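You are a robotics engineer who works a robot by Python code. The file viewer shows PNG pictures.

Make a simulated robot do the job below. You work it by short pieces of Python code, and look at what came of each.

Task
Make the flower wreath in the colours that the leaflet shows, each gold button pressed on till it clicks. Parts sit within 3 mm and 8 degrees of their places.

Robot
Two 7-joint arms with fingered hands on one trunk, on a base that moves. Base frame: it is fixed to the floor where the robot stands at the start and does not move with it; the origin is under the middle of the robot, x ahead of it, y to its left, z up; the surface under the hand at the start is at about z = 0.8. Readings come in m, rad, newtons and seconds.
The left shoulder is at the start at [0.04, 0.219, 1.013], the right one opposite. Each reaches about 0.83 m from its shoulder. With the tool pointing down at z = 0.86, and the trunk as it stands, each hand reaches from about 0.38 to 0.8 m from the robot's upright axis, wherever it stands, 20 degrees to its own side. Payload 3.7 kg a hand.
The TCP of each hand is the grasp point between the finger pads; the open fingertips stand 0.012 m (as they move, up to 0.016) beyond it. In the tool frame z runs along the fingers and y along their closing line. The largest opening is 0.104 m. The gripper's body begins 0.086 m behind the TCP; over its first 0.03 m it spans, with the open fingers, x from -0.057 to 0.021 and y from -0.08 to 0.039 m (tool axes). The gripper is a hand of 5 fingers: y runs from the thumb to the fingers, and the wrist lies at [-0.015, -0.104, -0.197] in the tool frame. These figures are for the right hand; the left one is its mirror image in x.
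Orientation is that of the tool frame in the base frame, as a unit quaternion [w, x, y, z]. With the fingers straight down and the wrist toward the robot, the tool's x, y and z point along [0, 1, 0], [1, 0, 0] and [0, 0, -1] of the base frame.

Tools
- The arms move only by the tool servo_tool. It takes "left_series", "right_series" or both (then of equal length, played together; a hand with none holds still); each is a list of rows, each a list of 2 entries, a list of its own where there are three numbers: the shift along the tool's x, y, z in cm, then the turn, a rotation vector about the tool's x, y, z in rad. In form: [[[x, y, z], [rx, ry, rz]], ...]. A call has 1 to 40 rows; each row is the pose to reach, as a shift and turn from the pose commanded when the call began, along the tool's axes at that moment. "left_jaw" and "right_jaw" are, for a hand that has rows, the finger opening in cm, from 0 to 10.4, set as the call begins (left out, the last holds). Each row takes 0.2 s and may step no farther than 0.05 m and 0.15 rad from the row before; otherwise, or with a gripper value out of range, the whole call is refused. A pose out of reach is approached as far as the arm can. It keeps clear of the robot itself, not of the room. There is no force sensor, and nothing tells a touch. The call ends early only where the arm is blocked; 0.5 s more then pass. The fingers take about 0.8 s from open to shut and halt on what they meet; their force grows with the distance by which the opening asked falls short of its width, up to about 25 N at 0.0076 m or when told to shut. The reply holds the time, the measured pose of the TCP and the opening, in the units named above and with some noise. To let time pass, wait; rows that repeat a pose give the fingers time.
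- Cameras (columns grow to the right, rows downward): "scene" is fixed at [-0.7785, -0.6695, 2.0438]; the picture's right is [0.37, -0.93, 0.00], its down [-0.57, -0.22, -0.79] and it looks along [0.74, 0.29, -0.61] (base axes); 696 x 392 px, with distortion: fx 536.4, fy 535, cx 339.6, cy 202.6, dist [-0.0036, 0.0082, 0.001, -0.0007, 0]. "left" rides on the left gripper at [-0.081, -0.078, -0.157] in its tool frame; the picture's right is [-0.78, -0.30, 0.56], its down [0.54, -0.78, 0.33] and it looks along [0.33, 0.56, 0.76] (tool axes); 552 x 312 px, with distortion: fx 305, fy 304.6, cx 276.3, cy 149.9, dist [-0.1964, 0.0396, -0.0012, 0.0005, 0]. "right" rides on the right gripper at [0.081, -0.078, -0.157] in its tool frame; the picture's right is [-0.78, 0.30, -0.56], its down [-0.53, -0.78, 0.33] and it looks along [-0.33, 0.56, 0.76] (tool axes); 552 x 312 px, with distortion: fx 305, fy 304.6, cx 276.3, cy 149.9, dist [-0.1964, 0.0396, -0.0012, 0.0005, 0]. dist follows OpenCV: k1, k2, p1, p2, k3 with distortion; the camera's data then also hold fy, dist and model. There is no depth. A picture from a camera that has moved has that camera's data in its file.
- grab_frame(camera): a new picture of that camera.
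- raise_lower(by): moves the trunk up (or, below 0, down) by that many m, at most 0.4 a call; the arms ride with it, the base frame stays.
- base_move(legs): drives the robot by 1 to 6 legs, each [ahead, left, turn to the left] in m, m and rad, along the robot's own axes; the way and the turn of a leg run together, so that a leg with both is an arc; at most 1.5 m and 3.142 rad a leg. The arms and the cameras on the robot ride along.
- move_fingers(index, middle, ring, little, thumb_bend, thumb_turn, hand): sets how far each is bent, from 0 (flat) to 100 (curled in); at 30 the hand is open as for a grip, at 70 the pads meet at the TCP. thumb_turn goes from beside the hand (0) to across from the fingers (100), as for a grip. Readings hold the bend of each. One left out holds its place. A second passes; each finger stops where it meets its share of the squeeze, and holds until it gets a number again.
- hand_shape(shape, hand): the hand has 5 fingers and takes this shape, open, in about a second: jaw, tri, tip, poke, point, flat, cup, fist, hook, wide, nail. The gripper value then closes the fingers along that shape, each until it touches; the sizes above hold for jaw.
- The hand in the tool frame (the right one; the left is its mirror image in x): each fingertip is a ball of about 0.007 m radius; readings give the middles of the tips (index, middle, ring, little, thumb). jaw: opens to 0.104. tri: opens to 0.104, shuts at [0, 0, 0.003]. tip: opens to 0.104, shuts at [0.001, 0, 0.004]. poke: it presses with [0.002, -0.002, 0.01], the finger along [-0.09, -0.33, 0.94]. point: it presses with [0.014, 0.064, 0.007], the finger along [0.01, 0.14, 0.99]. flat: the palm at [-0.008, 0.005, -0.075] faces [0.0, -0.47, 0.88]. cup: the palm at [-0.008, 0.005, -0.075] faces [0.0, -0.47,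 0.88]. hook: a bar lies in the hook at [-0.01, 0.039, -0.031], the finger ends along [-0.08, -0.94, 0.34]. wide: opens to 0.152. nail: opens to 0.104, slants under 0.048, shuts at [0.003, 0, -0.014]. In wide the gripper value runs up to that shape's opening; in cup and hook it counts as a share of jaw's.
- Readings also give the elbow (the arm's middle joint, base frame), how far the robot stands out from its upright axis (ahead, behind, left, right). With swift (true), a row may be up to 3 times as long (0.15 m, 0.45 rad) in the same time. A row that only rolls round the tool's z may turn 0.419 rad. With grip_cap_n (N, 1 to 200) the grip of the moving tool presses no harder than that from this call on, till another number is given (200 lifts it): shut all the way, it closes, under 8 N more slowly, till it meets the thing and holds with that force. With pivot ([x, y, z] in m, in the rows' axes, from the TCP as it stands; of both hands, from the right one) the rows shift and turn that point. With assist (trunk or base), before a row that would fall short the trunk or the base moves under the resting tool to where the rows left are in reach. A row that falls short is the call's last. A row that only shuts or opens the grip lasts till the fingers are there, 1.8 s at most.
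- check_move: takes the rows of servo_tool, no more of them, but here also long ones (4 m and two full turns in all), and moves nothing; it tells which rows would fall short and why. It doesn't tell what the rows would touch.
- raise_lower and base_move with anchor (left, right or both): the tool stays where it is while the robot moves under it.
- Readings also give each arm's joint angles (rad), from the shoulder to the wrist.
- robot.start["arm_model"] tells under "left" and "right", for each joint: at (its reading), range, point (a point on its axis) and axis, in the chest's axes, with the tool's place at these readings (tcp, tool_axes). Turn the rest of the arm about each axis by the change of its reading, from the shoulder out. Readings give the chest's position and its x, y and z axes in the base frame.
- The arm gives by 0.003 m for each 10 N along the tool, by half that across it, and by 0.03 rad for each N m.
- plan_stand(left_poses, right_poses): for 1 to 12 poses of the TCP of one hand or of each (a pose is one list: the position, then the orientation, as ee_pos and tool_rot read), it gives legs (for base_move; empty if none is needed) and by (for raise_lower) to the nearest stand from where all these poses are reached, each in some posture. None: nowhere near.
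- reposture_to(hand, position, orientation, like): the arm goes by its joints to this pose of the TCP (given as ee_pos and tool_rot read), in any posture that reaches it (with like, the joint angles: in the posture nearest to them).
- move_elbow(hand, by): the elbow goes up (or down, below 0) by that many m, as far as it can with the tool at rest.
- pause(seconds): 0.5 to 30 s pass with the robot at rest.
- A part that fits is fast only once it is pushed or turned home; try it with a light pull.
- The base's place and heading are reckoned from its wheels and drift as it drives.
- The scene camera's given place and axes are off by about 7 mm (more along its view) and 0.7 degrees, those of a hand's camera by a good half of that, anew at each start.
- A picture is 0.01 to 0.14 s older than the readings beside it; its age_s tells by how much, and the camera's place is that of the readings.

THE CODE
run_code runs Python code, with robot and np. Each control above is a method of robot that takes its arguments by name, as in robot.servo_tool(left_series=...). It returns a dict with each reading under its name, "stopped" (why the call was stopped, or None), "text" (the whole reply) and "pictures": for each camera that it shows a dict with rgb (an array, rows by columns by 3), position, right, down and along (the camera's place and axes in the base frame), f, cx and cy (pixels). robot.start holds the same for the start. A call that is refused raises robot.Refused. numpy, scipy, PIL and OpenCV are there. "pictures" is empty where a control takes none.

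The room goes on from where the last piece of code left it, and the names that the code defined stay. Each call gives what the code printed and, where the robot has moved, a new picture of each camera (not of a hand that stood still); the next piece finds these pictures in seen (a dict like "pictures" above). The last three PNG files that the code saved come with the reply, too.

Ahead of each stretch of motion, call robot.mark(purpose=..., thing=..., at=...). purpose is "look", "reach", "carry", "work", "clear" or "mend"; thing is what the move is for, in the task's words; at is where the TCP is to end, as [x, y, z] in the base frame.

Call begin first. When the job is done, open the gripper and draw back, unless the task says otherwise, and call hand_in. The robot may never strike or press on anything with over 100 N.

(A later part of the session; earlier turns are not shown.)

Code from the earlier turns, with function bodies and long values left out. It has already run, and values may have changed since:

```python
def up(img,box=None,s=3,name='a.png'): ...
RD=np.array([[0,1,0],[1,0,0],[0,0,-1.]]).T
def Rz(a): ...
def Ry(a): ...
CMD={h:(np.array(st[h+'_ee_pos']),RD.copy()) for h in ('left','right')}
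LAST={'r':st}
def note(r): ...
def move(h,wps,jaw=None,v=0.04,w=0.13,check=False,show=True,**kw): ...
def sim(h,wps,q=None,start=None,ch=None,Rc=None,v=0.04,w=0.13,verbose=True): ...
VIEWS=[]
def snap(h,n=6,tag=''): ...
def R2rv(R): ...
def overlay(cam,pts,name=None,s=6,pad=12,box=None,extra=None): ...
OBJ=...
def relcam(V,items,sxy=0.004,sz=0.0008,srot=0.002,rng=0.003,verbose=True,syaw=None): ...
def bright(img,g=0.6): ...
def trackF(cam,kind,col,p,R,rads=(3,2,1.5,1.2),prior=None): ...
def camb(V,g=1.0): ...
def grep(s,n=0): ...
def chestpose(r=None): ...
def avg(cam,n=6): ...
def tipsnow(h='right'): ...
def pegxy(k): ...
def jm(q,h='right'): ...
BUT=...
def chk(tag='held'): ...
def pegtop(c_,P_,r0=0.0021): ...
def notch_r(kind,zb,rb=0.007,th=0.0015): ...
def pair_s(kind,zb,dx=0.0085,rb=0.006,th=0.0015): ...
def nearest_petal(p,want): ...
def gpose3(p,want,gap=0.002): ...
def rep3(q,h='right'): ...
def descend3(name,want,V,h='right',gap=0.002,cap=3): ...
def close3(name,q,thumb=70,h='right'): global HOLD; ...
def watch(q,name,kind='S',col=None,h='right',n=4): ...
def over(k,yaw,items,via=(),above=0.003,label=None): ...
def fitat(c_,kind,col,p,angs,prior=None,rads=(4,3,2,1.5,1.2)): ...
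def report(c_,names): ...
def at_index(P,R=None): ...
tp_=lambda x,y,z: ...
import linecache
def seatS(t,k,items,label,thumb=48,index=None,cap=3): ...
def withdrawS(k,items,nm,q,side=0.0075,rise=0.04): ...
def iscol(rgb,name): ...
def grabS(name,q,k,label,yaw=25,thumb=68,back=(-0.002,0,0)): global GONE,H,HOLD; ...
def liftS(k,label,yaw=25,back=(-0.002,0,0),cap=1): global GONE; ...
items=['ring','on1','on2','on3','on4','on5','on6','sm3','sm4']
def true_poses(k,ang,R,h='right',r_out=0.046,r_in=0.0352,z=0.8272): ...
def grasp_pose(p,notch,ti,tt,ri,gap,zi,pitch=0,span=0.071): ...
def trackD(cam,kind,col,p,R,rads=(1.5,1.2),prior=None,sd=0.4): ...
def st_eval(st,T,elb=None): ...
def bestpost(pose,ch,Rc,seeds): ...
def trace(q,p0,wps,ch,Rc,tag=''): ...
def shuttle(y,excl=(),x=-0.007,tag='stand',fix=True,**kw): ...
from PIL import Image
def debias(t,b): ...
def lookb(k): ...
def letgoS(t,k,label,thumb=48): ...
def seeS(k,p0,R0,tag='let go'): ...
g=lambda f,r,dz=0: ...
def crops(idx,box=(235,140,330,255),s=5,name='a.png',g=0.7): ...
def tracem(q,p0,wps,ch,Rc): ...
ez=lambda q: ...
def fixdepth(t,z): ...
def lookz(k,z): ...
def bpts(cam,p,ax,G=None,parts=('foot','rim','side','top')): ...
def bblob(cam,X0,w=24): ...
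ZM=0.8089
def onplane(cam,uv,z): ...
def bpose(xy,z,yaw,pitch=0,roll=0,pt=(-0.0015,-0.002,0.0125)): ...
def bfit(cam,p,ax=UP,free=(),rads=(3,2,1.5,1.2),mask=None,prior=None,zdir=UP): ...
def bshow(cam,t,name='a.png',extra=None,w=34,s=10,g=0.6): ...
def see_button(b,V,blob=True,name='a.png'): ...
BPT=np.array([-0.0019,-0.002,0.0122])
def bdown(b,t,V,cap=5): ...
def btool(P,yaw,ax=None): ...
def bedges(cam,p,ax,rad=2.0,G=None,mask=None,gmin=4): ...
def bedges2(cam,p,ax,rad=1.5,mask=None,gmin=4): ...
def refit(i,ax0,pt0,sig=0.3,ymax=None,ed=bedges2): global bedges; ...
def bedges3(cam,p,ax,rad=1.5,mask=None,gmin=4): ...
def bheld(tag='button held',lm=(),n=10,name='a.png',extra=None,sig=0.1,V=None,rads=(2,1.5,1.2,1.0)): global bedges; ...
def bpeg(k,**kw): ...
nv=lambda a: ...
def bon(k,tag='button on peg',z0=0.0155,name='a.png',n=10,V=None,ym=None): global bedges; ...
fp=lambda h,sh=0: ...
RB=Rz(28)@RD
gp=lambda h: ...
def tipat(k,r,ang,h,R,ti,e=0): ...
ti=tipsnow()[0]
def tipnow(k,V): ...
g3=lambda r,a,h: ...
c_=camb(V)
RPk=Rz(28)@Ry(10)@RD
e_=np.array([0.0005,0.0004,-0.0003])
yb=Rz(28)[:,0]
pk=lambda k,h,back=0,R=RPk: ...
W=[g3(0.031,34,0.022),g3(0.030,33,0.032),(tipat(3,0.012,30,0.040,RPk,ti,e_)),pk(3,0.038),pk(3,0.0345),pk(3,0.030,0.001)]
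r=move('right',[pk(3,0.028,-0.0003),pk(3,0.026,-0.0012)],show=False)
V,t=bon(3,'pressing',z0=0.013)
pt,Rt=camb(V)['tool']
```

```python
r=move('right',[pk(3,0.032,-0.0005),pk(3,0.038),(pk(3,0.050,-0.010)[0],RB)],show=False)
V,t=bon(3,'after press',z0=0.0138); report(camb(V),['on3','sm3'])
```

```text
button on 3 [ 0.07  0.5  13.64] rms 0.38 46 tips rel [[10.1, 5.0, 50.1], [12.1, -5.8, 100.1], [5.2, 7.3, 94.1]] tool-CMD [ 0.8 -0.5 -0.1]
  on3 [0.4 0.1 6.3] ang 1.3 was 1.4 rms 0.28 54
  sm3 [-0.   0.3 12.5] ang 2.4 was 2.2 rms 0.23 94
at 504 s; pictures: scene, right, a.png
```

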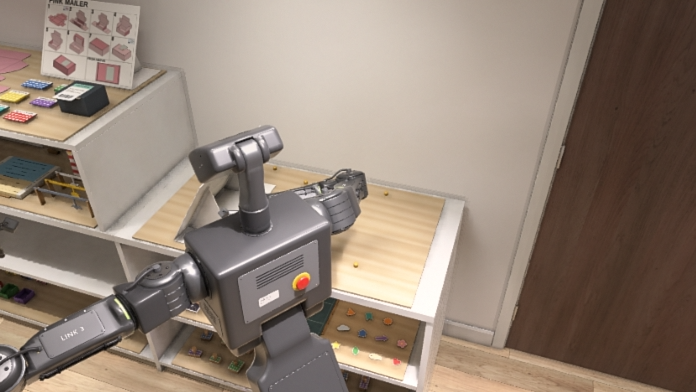

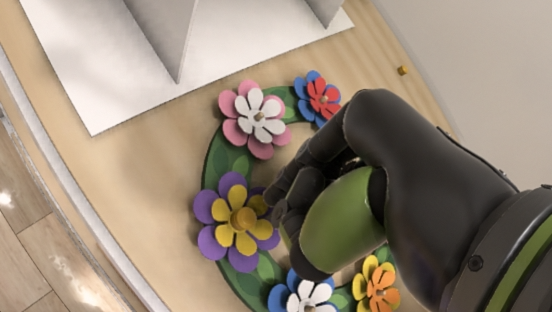

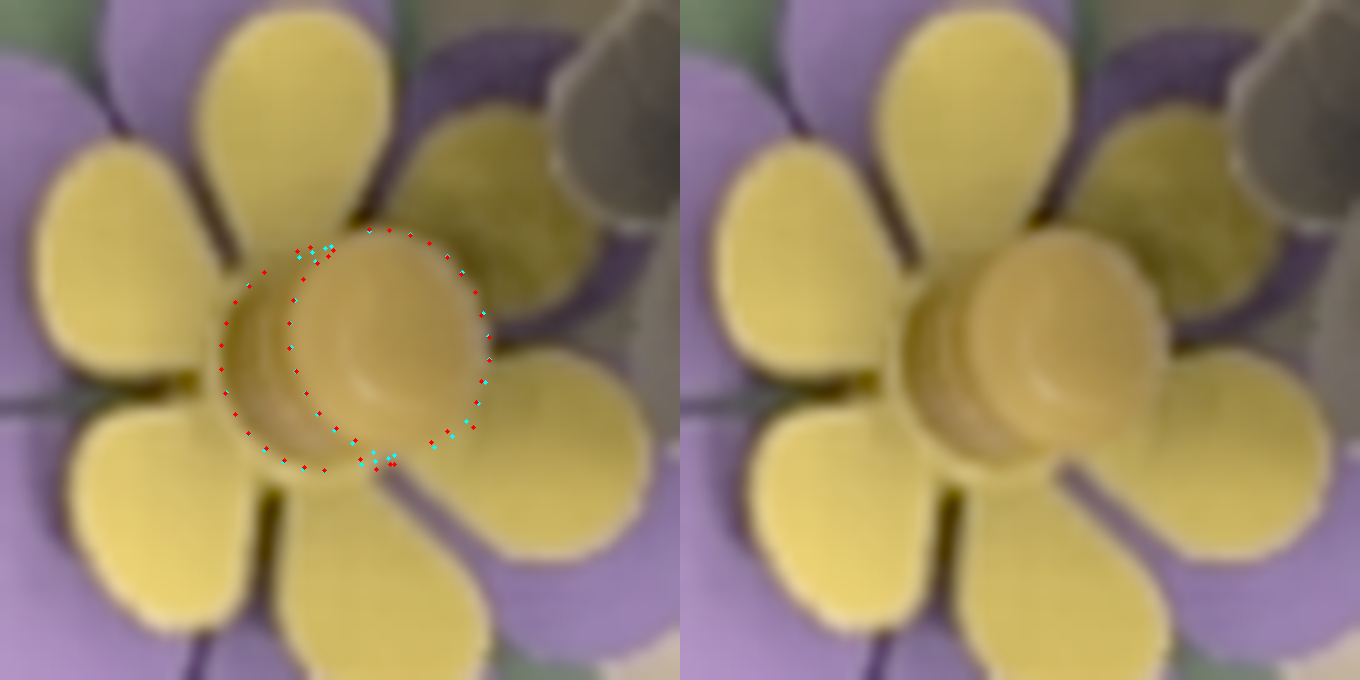

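```python
robot.mark(purpose='work',thing='gold button',at=(pegxy(3)+[0,0,0.029]).tolist())
r=note(robot.move_fingers(hand='right',index=63,middle=63,ring=100,little=100,thumb_bend=62,thumb_turn=100)); print(r['right_bend'])
def around(k,h,R,tp,e=0):
    """pose with the three tips centred on peg k, their centres h above the ring"""
    a,b,c=tp[:,:2]; A=2*np.array([b-a,c-a]); cc=np.linalg.solve(A,[b@b-a@a,c@c-a@a]); cc[0]=(a[0]+b[0])/2
    return (pegxy(k)+[0,0.0003,h]-R@np.r_[cc,tp[:,2].mean()]-e,R),np.linalg.norm(tp[:,:2]-cc,axis=1)
tp=np.array([[0.007,0.0165,0.004],[-0.011,0.0165,0.0045],[-0.0005,-0.019,0.003]])
r=move('right',[around(3,0.047,RB,tp)[0],around(3,0.043,RB,tp)[0],around(3,0.040,RB,tp)[0]],grip_cap_n=5,show=False); print(r['time_s'],r['right_bend'],tipsnow().round(4))
V,t=bon(3,'over for pull',z0=0.0135); print(around(3,0.04,RB,V['tips'])[1])
```

```text
[60.0, 80.0, 100.0, 100.0, 58.0, 100.0]
506.8 [63.0, 78.0, 100.0, 100.0, 62.0, 100.0] [[ 0.0059  0.0166  0.004 ]
 [-0.0107  0.0032 -0.019 ]
 [-0.0246 -0.0089 -0.063 ]
 [-0.0376 -0.0101 -0.067 ]
 [ 0.001  -0.0144  0.002 ]]
  button on 3 [ 0.03  0.34 13.57] rms 0.31 28 tips rel [[12.6, 14.7, 38.6], [8.6, -6.1, 61.8], [-12.4, -4.1, 40.8]] tool-CMD [ 1.6 -0.4 -1.2]
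[0.01779359 0.00861143 0.01564922]
at 507 s; pictures: scene, right, a.png
```

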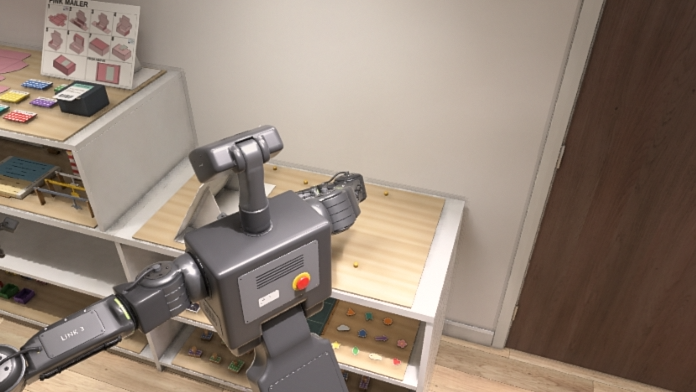

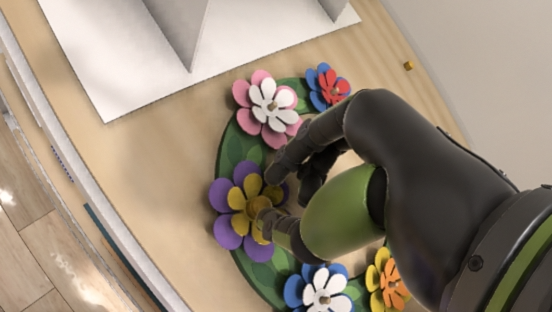

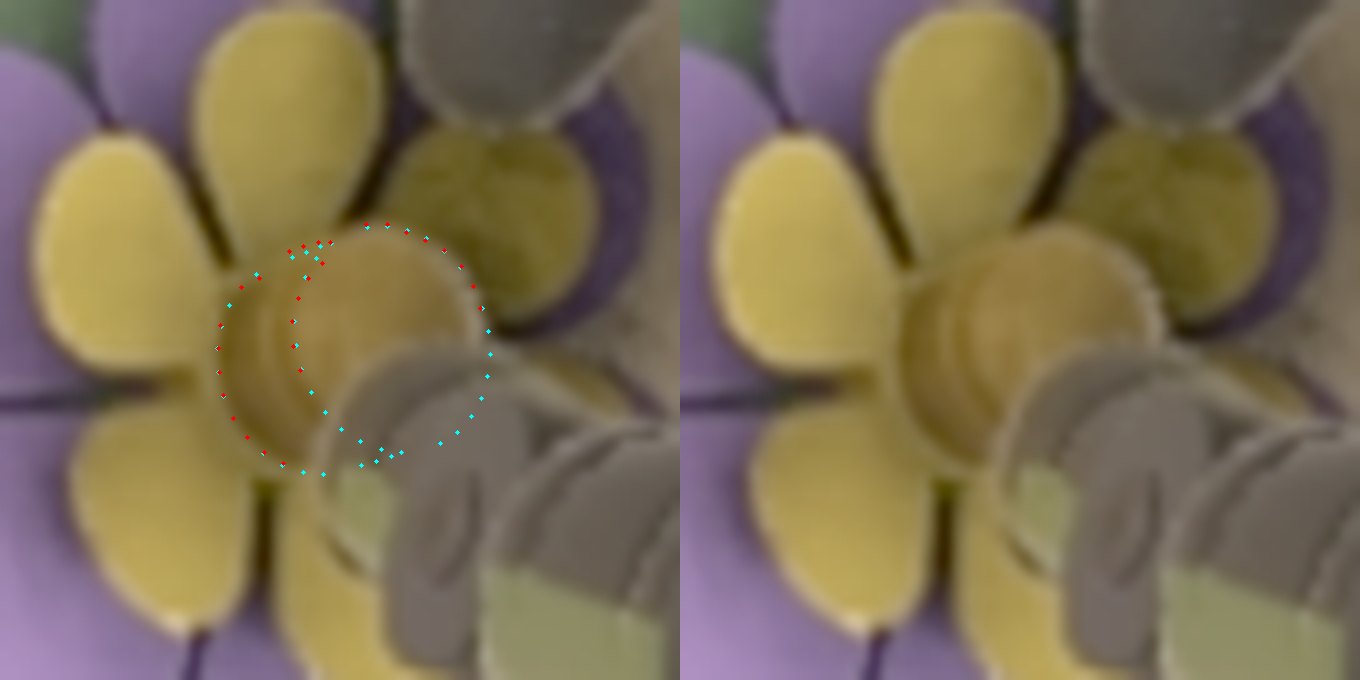

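```python
r=note(robot.move_fingers(hand='right',middle=63,thumb_bend=60)); print(r['time_s'],r['right_bend'],tipsnow().round(4)); V=snap('right',6,'fingers'); up(bright(V['rgb'],0.7),(200,110,380,280),5,'a.png')
```

```text
508.1 [63.0, 76.0, 100.0, 100.0, 61.0, 100.0] [[ 0.0059  0.0166  0.004 ]
 [-0.0103  0.0045 -0.015 ]
 [-0.0246 -0.0089 -0.063 ]
 [-0.0376 -0.0101 -0.067 ]
 [-0.0001 -0.0207  0.003 ]]
at 508 s; pictures: scene, right, a.png
```

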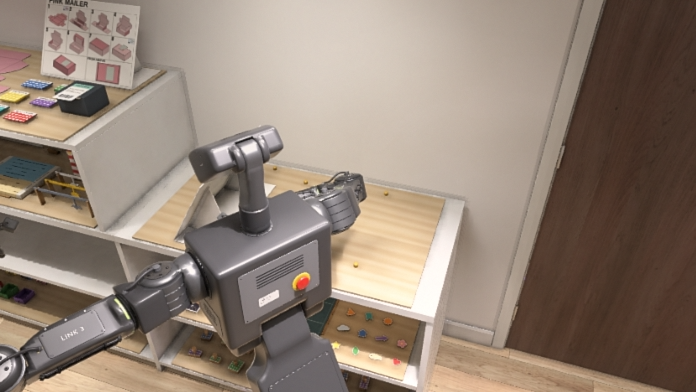

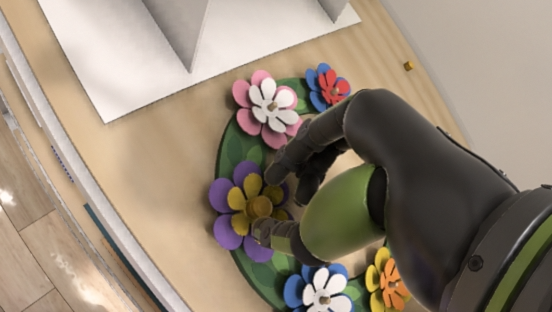

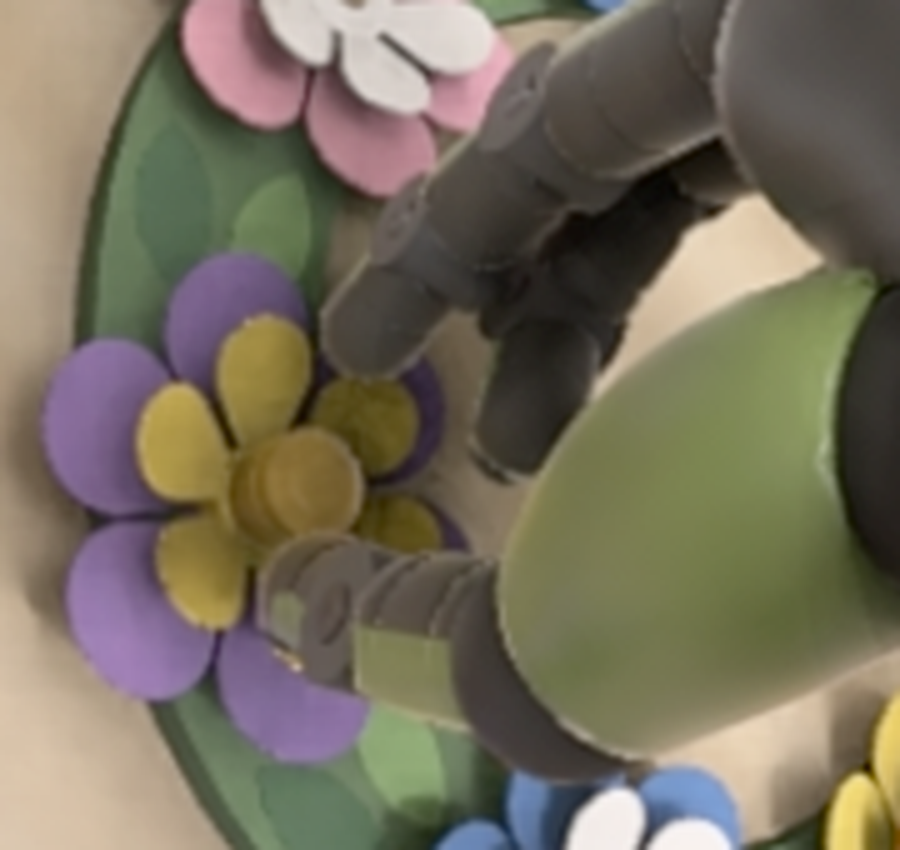

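```python
e_=np.array([0.0012,-0.0003,-0.0008]); tp=np.array([[0.0062,0.0166,0.004],[-0.011,0.0166,0.0045],[-0.0003,-0.0207,0.003]])
r=move('right',[around(3,h,RB,tp,e_)[0] for h in (0.040,0.039,0.038,0.037,0.036)],grip_cap_n=200,show=False); print(r['time_s'],r['right_bend'],tipsnow().round(4))
V,t=bon(3,'over for pull',z0=0.0135); print(around(3,0.04,RB,V['tips'])[1])
```

```text
509.6 [63.0, 65.0, 100.0, 100.0, 61.0, 100.0] [[ 0.006   0.0155  0.004 ]
 [-0.0114  0.0141  0.003 ]
 [-0.0251 -0.0091 -0.063 ]
 [-0.0371 -0.0099 -0.067 ]
 [-0.0006 -0.0209  0.003 ]]
  button on 3 [ 0.05  0.38 13.31] rms 0.26 34 tips rel [[10.1, 16.7, 36.7], [17.0, 0.7, 37.7], [-19.0, -6.2, 37.8]] tool-CMD [0.5 0.9 0.1]
[0.01952909 0.01828476 0.0190708 ]
at 510 s; pictures: scene, a.png
```

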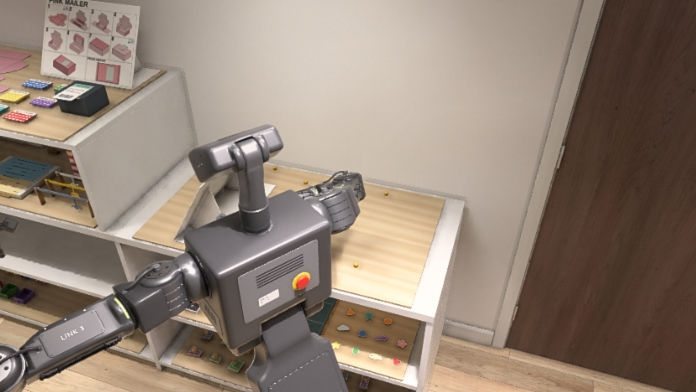

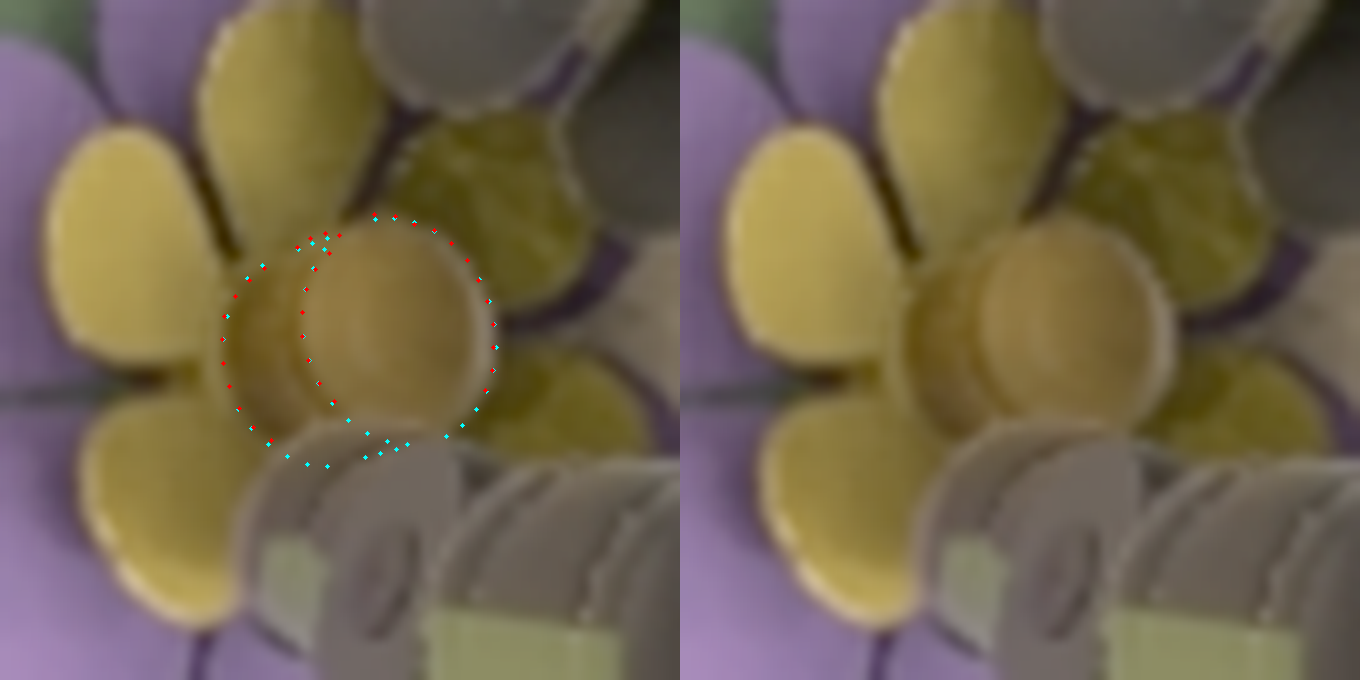

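```python
r=note(robot.move_fingers(hand='right',index=65,middle=65,thumb_bend=65)); tp=tipsnow()[[0,1,4]]; print(r['right_bend'],tp.round(4))
pt,Rt=camb(V)['tool']; e_=pt-CMD['right'][0]; RL=Rz(28)@Ry(-1.5)@RD; (pg,rr)=around(3,0.0236,RL,tp,e_); print(rr)
r=move('right',[(pg[0]+[0,0,0.005],RL),pg],grip_cap_n=5,show=False)
V,t=bon(3,'round button',z0=0.0135); print(np.hypot(*((V['tips']@t['tool'][1].T+t['tool'][0]-t['p'])[:,:2].T)).round(4))
```

```text
[64.0, 65.0, 100.0, 100.0, 66.0, 100.0] [[ 0.0056  0.0142  0.004 ]
 [-0.0118  0.0128  0.004 ]
 [-0.0003 -0.0151  0.003 ]]
[0.01621314 0.01504917 0.01583095]
  button on 3 [ 0.03  0.43 13.43] rms 0.45 17 tips rel [[7.4, 14.7, 24.5], [15.3, -0.3, 24.5], [-13.7, -3.2, 25.5]] tool-CMD [0.5 1.1 1.6]
[0.016  0.0153 0.0142]
at 511 s; pictures: scene, right, a.png
```

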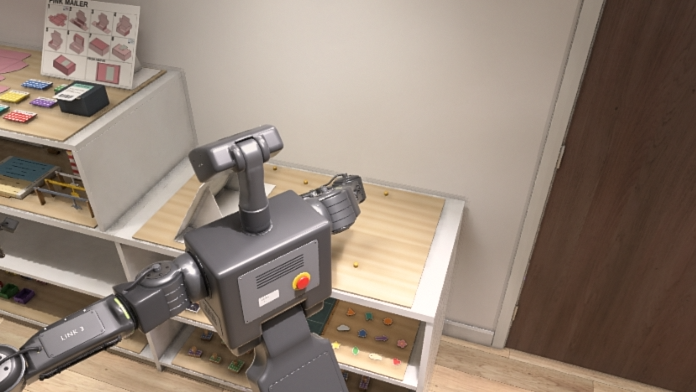

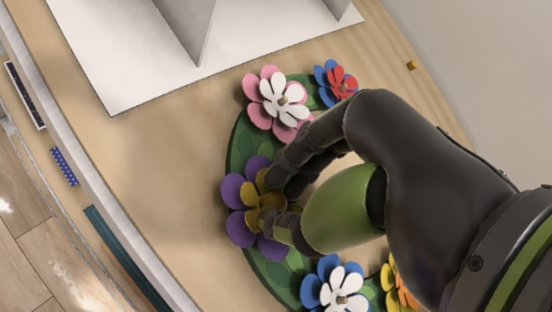

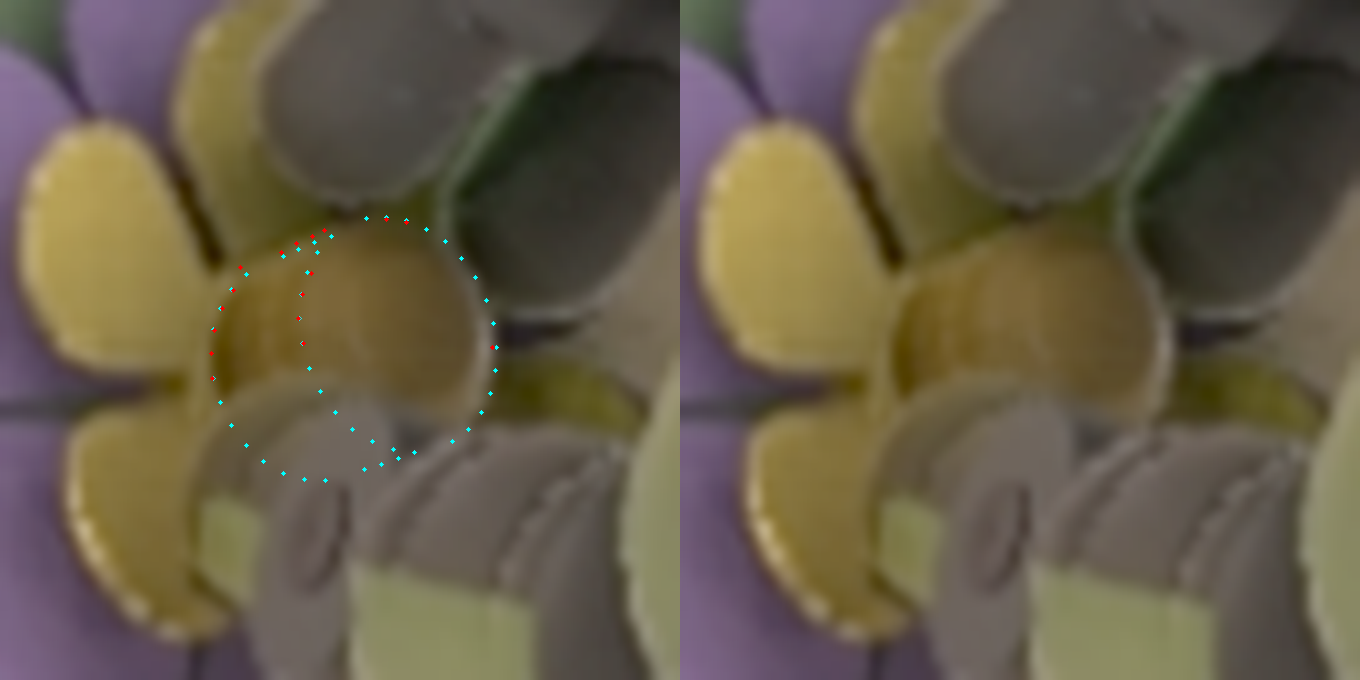

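```python
r=note(robot.move_fingers(hand='right',index=70,middle=70,thumb_bend=70)); print(r['right_bend'],tipsnow()[[0,1,4]].round(4))
V1,t1=bon(3,'pinched',z0=0.0135,name=None)
p,R=CMD['right']; r=move('right',[(p+[0,0,0.002],R),(p+[0,0,0.004],R)],show=False)
V,t=bon(3,'pulled',z0=0.0145); crops([-2,-1],box=(225,150,315,245),s=8,name='b.png',g=0.55); print(r['right_bend'],(V1['d']*1000).round(1),(V['d']*1000).round(1),V1['T'][0].round(4),V['T'][0].round(4))
for v in (V1,V):
    c=camb(v); k,col,pp=OBJ['on3'][:3]; qq=trackF(c,k,col,pp[:3],Rz(np.degrees(pp[3])),rads=(3,2,1.5,1.2),prior=lambda p,R:(p[:2]-pp[:2])/0.0002*0.3); print('on3',((qq['p']-pegxy(3))*1000).round(2),qq['R'][:2,2].round(3))
```

```text
[67.0, 66.0, 100.0, 100.0, 67.0, 100.0] [[ 0.0074  0.0111  0.0045]
 [-0.0106  0.0127  0.0056]
 [-0.0013 -0.0129  0.0029]]
  button on 3 [-0.01 -0.16 12.64] rms 0.34 12 tips rel [[4.2, 14.8, 24.2], [14.1, -0.2, 23.2], [-12.9, -4.1, 25.3]] tool-CMD [0.3 1.2 1.3]
  button on 3 [-0.01 -0.05 12.85] rms 0.28 11 tips rel [[2.6, 13.5, 27.0], [12.5, -1.5, 26.0], [-13.5, -4.4, 27.0]] tool-CMD [0.6 1.  0.3]
[67.0, 66.0, 100.0, 100.0, 67.0, 100.0] [ 0.7  0.2  0.6 -0.7 -0.1 -1.2] [-0.2  0.8 -0.2 -0.7  0.2 -1.8] [0.3786 0.0847 0.8456] [0.3797 0.0839 0.8494]
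on3 [-0.22  0.33  6.86] [-0.01  -0.001]
on3 [-0.14  0.24  6.76] [-0.007 -0.002]
at 513 s; pictures: scene, right, a.png, b.png
```

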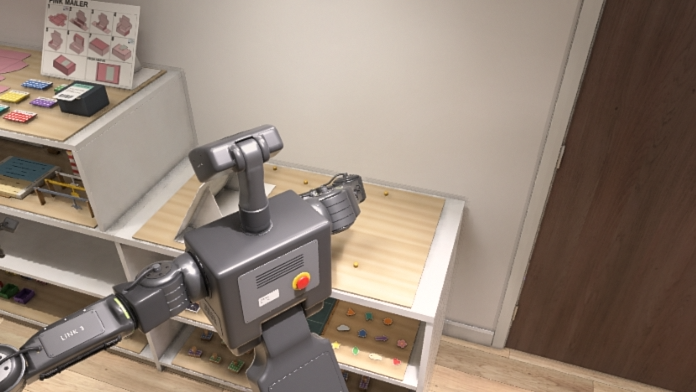

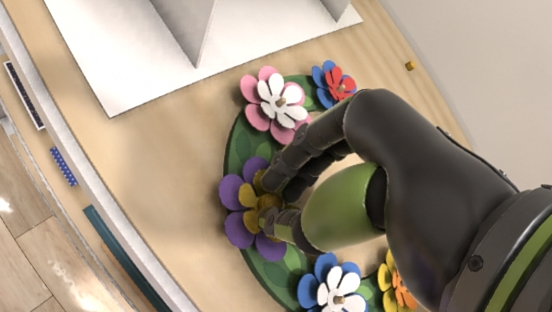

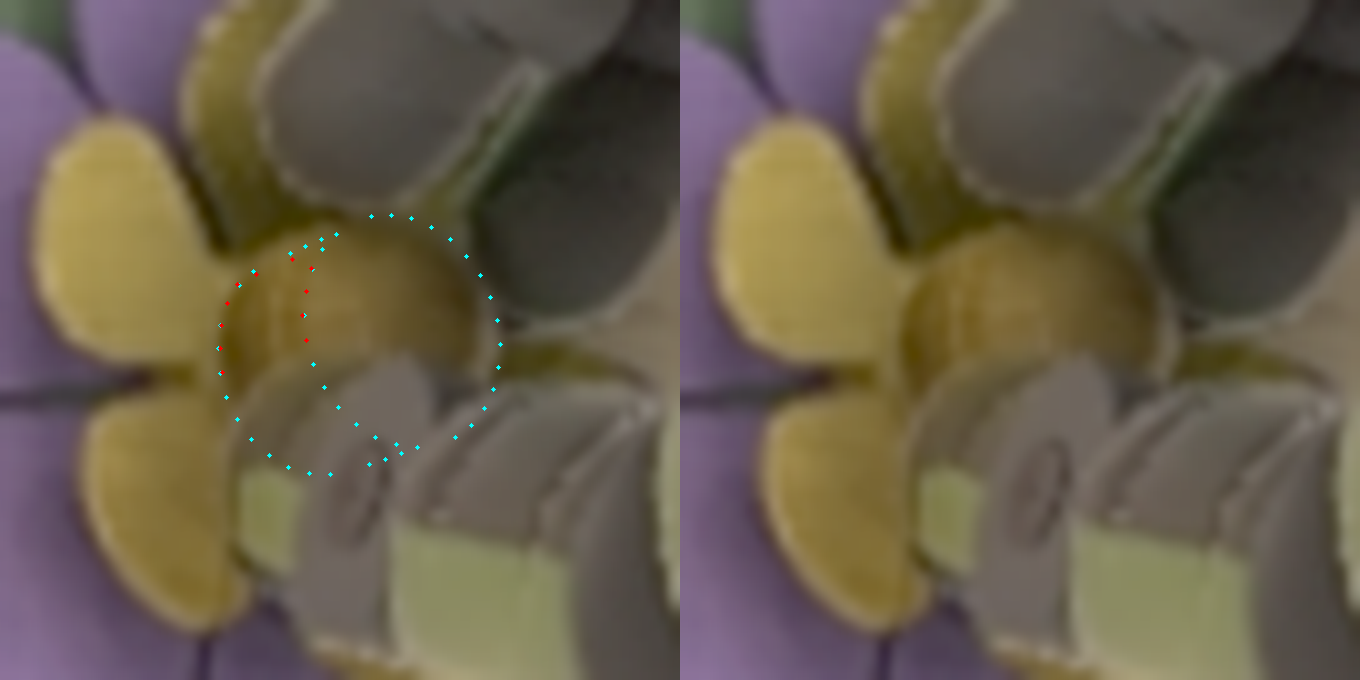

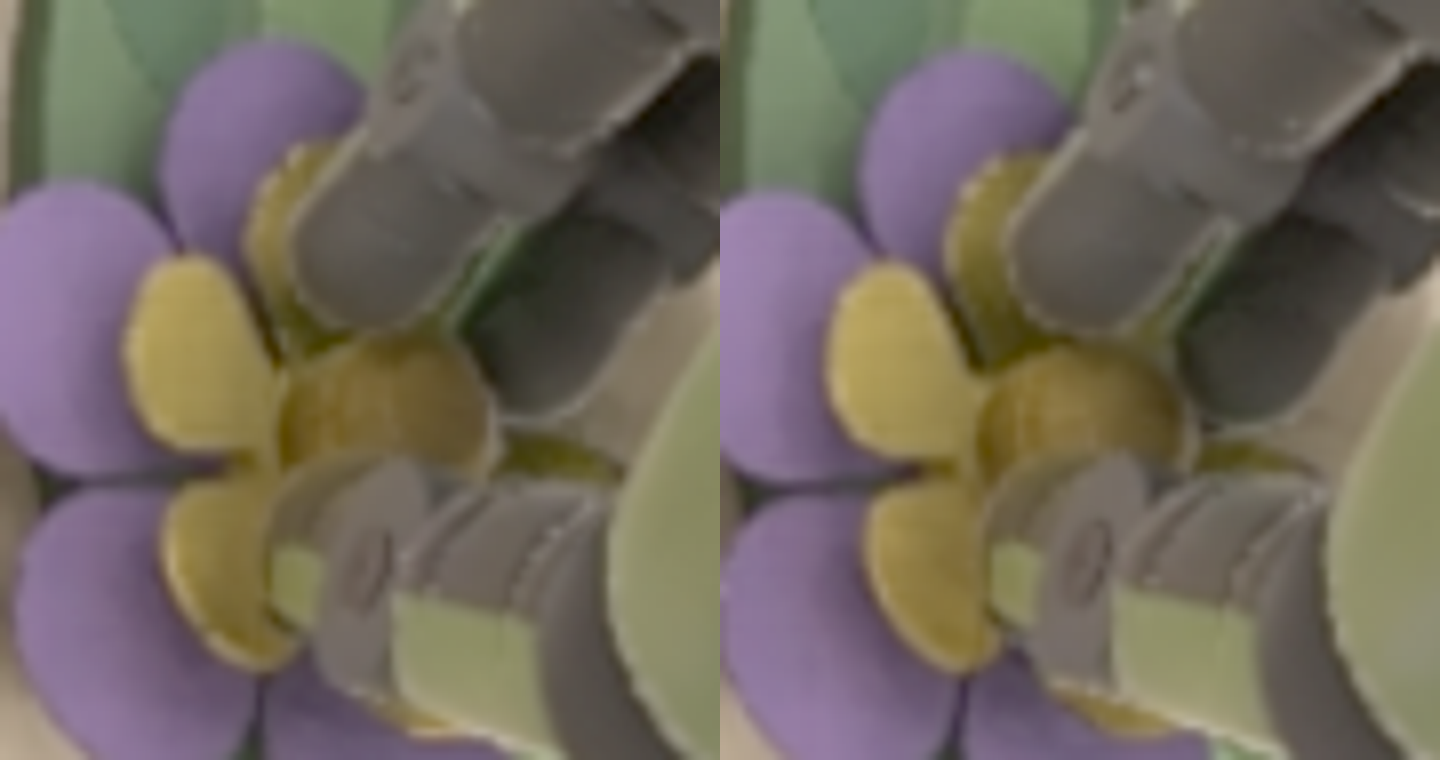

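```python
p,R=CMD['right']; robot.mark(purpose='clear',thing='gold button',at=(p+[0.02,-0.01,0.04]).tolist())
r=note(robot.move_fingers(hand='right',index=62,middle=62,thumb_bend=58)); print(r['right_bend'])
V,t=bon(3,'released',z0=0.0135); report(camb(V),['on3','sm3'])
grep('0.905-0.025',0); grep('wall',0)
```

```text
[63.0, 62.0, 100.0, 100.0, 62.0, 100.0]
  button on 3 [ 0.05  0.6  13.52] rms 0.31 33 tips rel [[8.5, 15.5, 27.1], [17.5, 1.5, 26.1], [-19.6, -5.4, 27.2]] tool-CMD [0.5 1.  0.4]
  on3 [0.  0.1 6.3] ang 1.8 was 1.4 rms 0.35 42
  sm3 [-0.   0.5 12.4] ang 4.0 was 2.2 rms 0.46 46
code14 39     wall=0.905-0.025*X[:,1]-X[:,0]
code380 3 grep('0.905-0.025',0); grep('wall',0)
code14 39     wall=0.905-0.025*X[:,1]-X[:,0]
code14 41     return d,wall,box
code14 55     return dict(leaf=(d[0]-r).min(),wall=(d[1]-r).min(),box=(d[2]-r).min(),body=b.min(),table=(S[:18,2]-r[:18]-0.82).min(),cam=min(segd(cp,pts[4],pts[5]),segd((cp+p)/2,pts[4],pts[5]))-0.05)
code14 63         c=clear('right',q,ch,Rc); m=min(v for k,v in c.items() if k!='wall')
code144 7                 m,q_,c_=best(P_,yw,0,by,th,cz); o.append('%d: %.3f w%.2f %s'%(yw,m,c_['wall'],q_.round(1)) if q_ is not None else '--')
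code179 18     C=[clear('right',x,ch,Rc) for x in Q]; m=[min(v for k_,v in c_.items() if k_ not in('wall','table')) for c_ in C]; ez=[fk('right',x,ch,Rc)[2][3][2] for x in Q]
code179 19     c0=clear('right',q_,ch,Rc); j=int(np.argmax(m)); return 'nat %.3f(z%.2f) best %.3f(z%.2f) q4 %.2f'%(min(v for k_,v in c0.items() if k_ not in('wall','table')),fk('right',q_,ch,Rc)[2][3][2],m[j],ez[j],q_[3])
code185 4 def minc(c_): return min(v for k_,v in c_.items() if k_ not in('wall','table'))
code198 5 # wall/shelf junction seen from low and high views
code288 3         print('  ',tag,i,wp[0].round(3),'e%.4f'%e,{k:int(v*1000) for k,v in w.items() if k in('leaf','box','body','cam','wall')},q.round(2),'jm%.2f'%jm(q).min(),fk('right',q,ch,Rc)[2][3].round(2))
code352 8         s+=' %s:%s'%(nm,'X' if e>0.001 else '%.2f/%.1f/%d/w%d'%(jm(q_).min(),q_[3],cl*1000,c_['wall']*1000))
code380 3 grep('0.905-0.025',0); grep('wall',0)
at 514 s; pictures: scene, right, a.png
```

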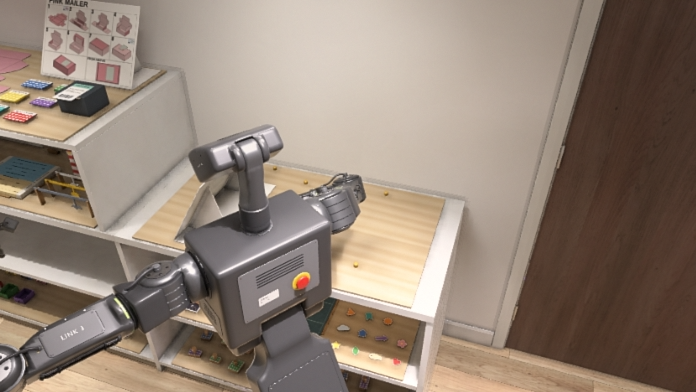

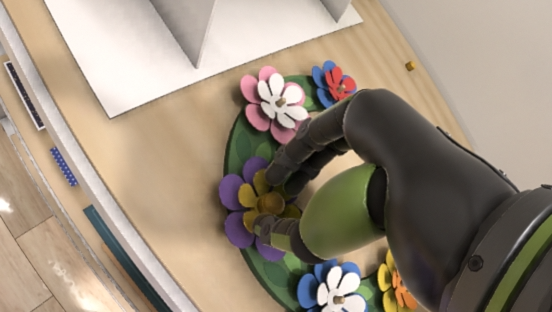

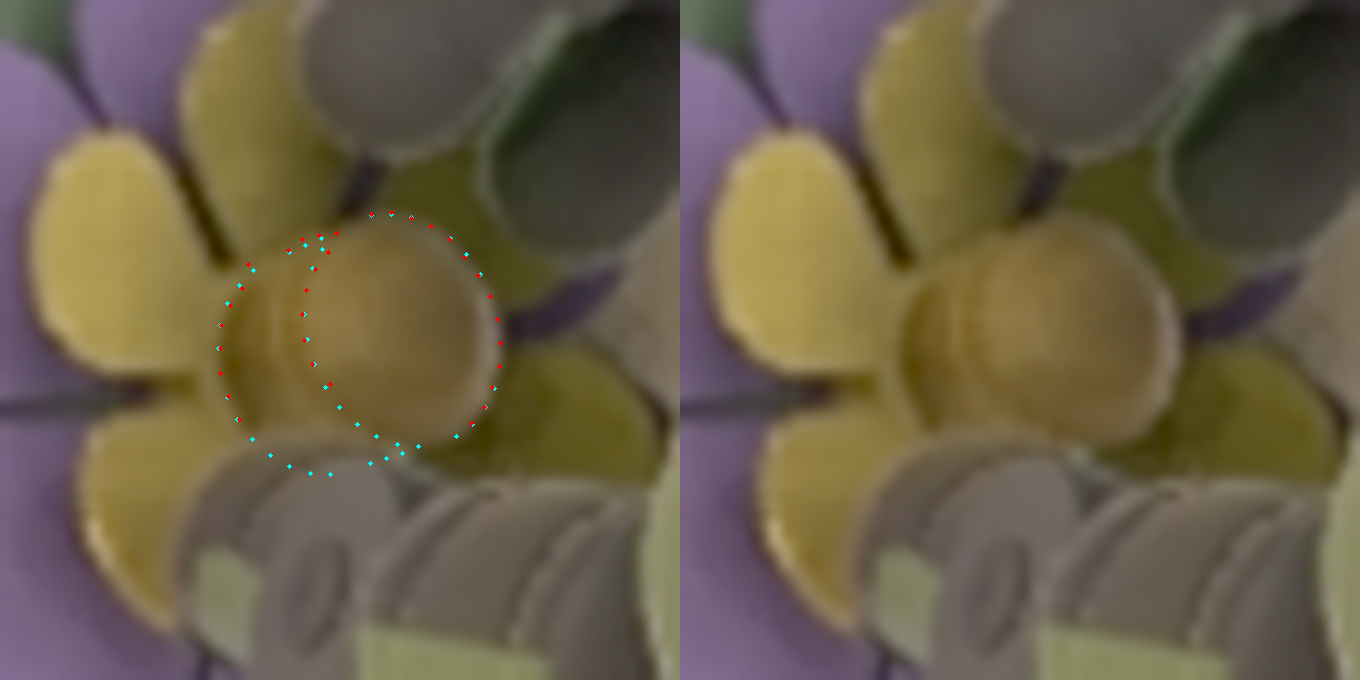

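```python
OBJ['sm3'][2][3]=np.radians(3.5); OBJ['on3'][2][3]=np.radians(1.6)
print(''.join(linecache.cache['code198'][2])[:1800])
ims=[]
for i in (346,266,178):
    v=VIEWS[i]; c=camb(v,0.8); print(i,v['tag'],c['position'].round(3)); y0=c['position'][1]
    X=np.array([[x,y,ZM-0.002] for x in (0.87,0.88,0.89,0.90,0.91,0.92) for y in np.arange(y0-0.1,y0+0.2,0.02)])
    ims.append(overlay(c,X,None,3,box=(120,0,400,200)))
Image.fromarray(np.hstack(ims[:2])).save('a.png'); Image.fromarray(ims[2]).save('b.png')
```

```text
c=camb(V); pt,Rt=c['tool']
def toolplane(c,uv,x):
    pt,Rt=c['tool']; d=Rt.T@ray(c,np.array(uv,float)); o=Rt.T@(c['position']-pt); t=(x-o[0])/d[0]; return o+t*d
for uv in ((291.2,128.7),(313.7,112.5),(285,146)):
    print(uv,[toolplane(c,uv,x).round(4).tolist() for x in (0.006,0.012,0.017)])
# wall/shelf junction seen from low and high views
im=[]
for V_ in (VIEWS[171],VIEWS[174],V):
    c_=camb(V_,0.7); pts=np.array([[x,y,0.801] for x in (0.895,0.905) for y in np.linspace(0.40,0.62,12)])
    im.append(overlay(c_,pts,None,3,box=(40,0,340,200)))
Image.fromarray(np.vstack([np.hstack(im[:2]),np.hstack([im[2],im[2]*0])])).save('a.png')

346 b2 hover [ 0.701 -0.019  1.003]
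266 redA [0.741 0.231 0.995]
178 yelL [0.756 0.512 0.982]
at 514 s; pictures: a.png, b.png
```

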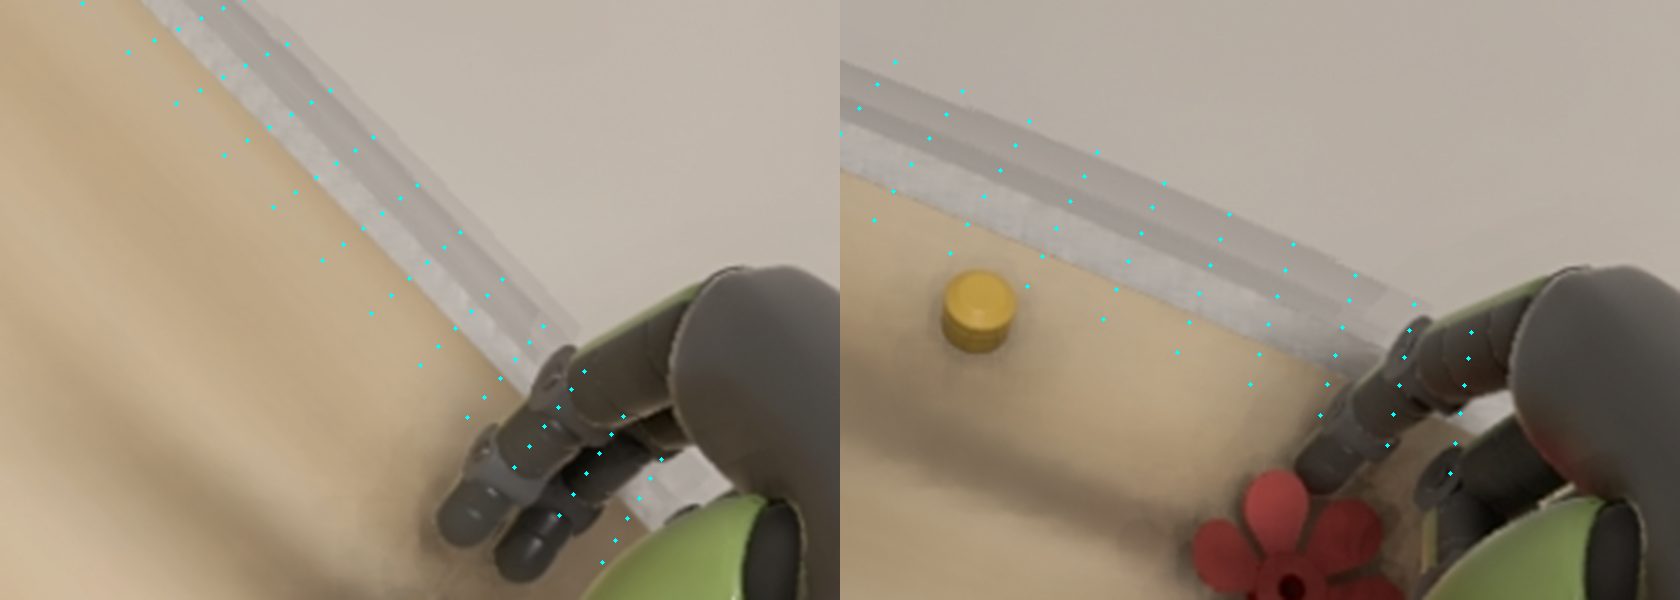

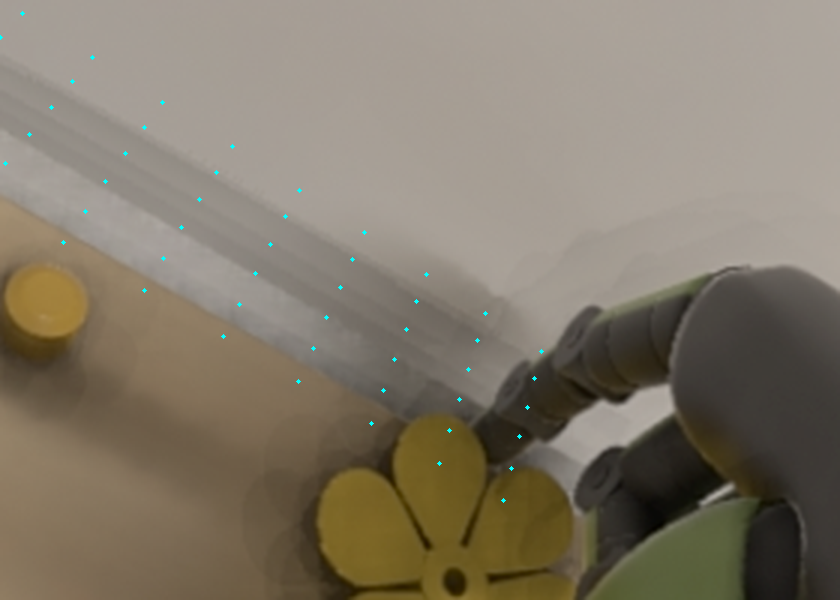

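```python
S_=avg('scene',8) if True else None
print(S_.keys()); up(bright(S_['rgb'],0.7),(400,170,540,370),6,'a.png')
```

```text
dict_keys(['position', 'right', 'down', 'along', 'f', 'cx', 'cy', 'fy', 'dist', 'model', 'age_s', 'rgb'])
at 514 s; pictures: a.png
```

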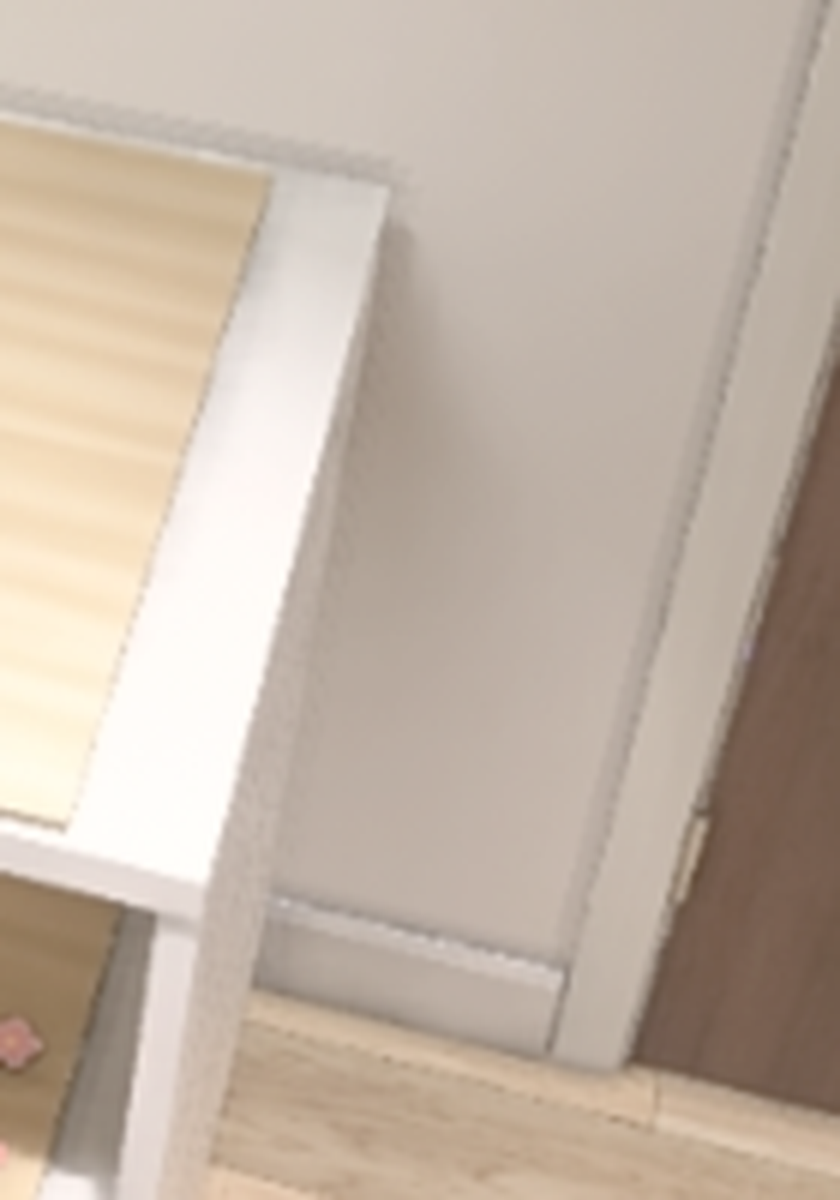

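```python
for uv,z in (((442.0,334.5),0),((491.5,345.5),0),((464.2,201.0),0.801),((400,188.3),0.801),((433.5,318),0.801),((445,319.5),0.1),((493,331),0.1)):
    print(uv,z,onplane(S_,uv,z).round(3))
ch,Rc=chestpose(); q0=np.array(LAST['r']['right_joint angles'])
hand=np.array([[0.024,0.030,-0.07],[0.015,0.043,-0.07],[0.012,0.044,-0.045],[-0.012,0.046,-0.045],[-0.03,0.042,-0.03],[-0.05,0.040,-0.04],[-0.058,0.03,-0.07],[0.012,0.036,-0.018]])
for yaw in (-15,-5,5):
  for pit in (0,-4):
    G=bpose(BUT['b3'],ZM,yaw,pit,pt=BPT); q_,e,j,cl,dq=tracem(q0,CMD['right'],[(CMD['right'][0]+[0.02,-0.01,0.04],CMD['right'][1]),(G[0]+[-0.03,0,0.04],G[1]),G],ch,Rc)
    print(yaw,pit,'e %.4f'%e,q_.round(2),'max x',(hand@G[1].T+G[0])[:,0].max().round(3),'wall>=',round(0.905+0.025*0.223,3))
```

```text
(442.0, 334.5) 0 [ 0.911 -0.525  0.   ]
(491.5, 345.5) 0 [ 0.933 -0.753  0.   ]
(464.2, 201.0) 0.801 [ 0.903 -0.518  0.801]
(400, 188.3) 0.801 [ 0.892 -0.267  0.801]
(433.5, 318) 0.801 [ 0.3   -0.544  0.801]
(445, 319.5) 0.1 [ 0.918 -0.525  0.1  ]
(493, 331) 0.1 [ 0.932 -0.742  0.1  ]
-15 0 e 0.0001 [ 0.92  1.14 -1.31  0.64  1.07 -0.75  1.08] max x 0.897 wall>= 0.911
-15 -4 e 0.0001 [ 0.9   1.18 -1.34  0.75  0.93 -0.73  1.28] max x 0.893 wall>= 0.911
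-5 0 e 0.0001 [ 0.91  1.18 -1.34  0.66  1.2  -0.64  0.87] max x 0.896 wall>= 0.911
-5 -4 e 0.0001 [ 0.89  1.22 -1.38  0.78  1.03 -0.59  1.09] max x 0.892 wall>= 0.911
5 0 e 0.0001 [ 0.89  1.2  -1.35  0.65  1.42 -0.54  0.55] max x 0.898 wall>= 0.911
5 -4 e 0.0001 [ 0.88  1.25 -1.41  0.77  1.24 -0.46  0.8 ] max x 0.894 wall>= 0.911
at 514 s; pictures: none, as the robot has not moved
```

```python
def bgo(b,yaw,via,pitch=0,roll=0,cap=3):
    G=bpose(BUT[b],ZM,yaw,pitch,roll,pt=BPT); W=list(via)+[(G[0]+[-0.012,0,0.045],G[1],0.045),(G[0]+[-0.001,0,0.022],G[1],0.02)]
    qq,e,w=sim('right',W+[G])
    if e>0.002 or w['leaf']<0.012 or w['box']<0.012: print('NOT MOVED'); return None,None
    robot.mark(purpose='reach',thing='gold button',at=G[0].tolist())
    r=move('right',W,grip_cap_n=200); V=snap('right',8,b+' hover'); tp=tipsnow()[[0,1,4]]; print('  tips',tp.round(4).tolist())
    t=see_button(b,V)
    if t['rms']>0.55 or t['ok'].sum()<25 or tp[1,2]<0 or tp[0,1]<0.015 or tp[2,1]>-0.021: print('CHECK'); return V,t
    return bdown(b,t,V,cap)
p,R=CMD['right']
V,t=bgo('b3',-3,[(p+[0,0,0.010],R),(p+[0.012,-0.006,0.035],R,0.03),(np.array([0.62,-0.09,0.90]),Rz(12)@RD,0.048)])
```

```text
right err 0.0001 {'leaf': 0.115, 'wall': 0.017, 'box': 0.498, 'body': 0.133, 'table': 0.104, 'cam': 0.059} q [ 0.9   1.18 -1.33  0.66  1.23 -0.62  0.81] elbow [ 0.494 -0.324  1.136]
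t 518.7 stopped None base [-0.0123, -0.1863, 1.016] chest [-0.0155, -0.1888, 1.2176]
  right [ 0.85021495 -0.22191218  0.8428    ] err mm [ 0.1 -0.7 -0.3] rot err [-0.003  0.003  0.006] w 0.0281 elbow [0.4924, -0.3429, 1.1537] q [0.925, 1.253, -1.319, 0.777, 1.187, -0.67, 0.859]
  tips [[0.0065, 0.0167, 0.0042], [-0.0105, 0.0165, 0.0052], [0.0004, -0.0261, 0.0032]]
   b3 [ 0.8484 -0.2232  0.8089] moved [-0.6 -0.2] rms 0.22 44 in tool [-1.8 -1.5 33.8] free z -0.3 T-CMD [-0.  -0.3 -0.4]
   b3 [ 0.8485 -0.2239  0.8089] moved [ 0.2 -0.6] rms 0.28 37 in tool [-2.7 -1.8 12.6] free z 0.4 T-CMD [ 0.  -0.1  0. ]
at 520 s; pictures: scene, right, a.png
```

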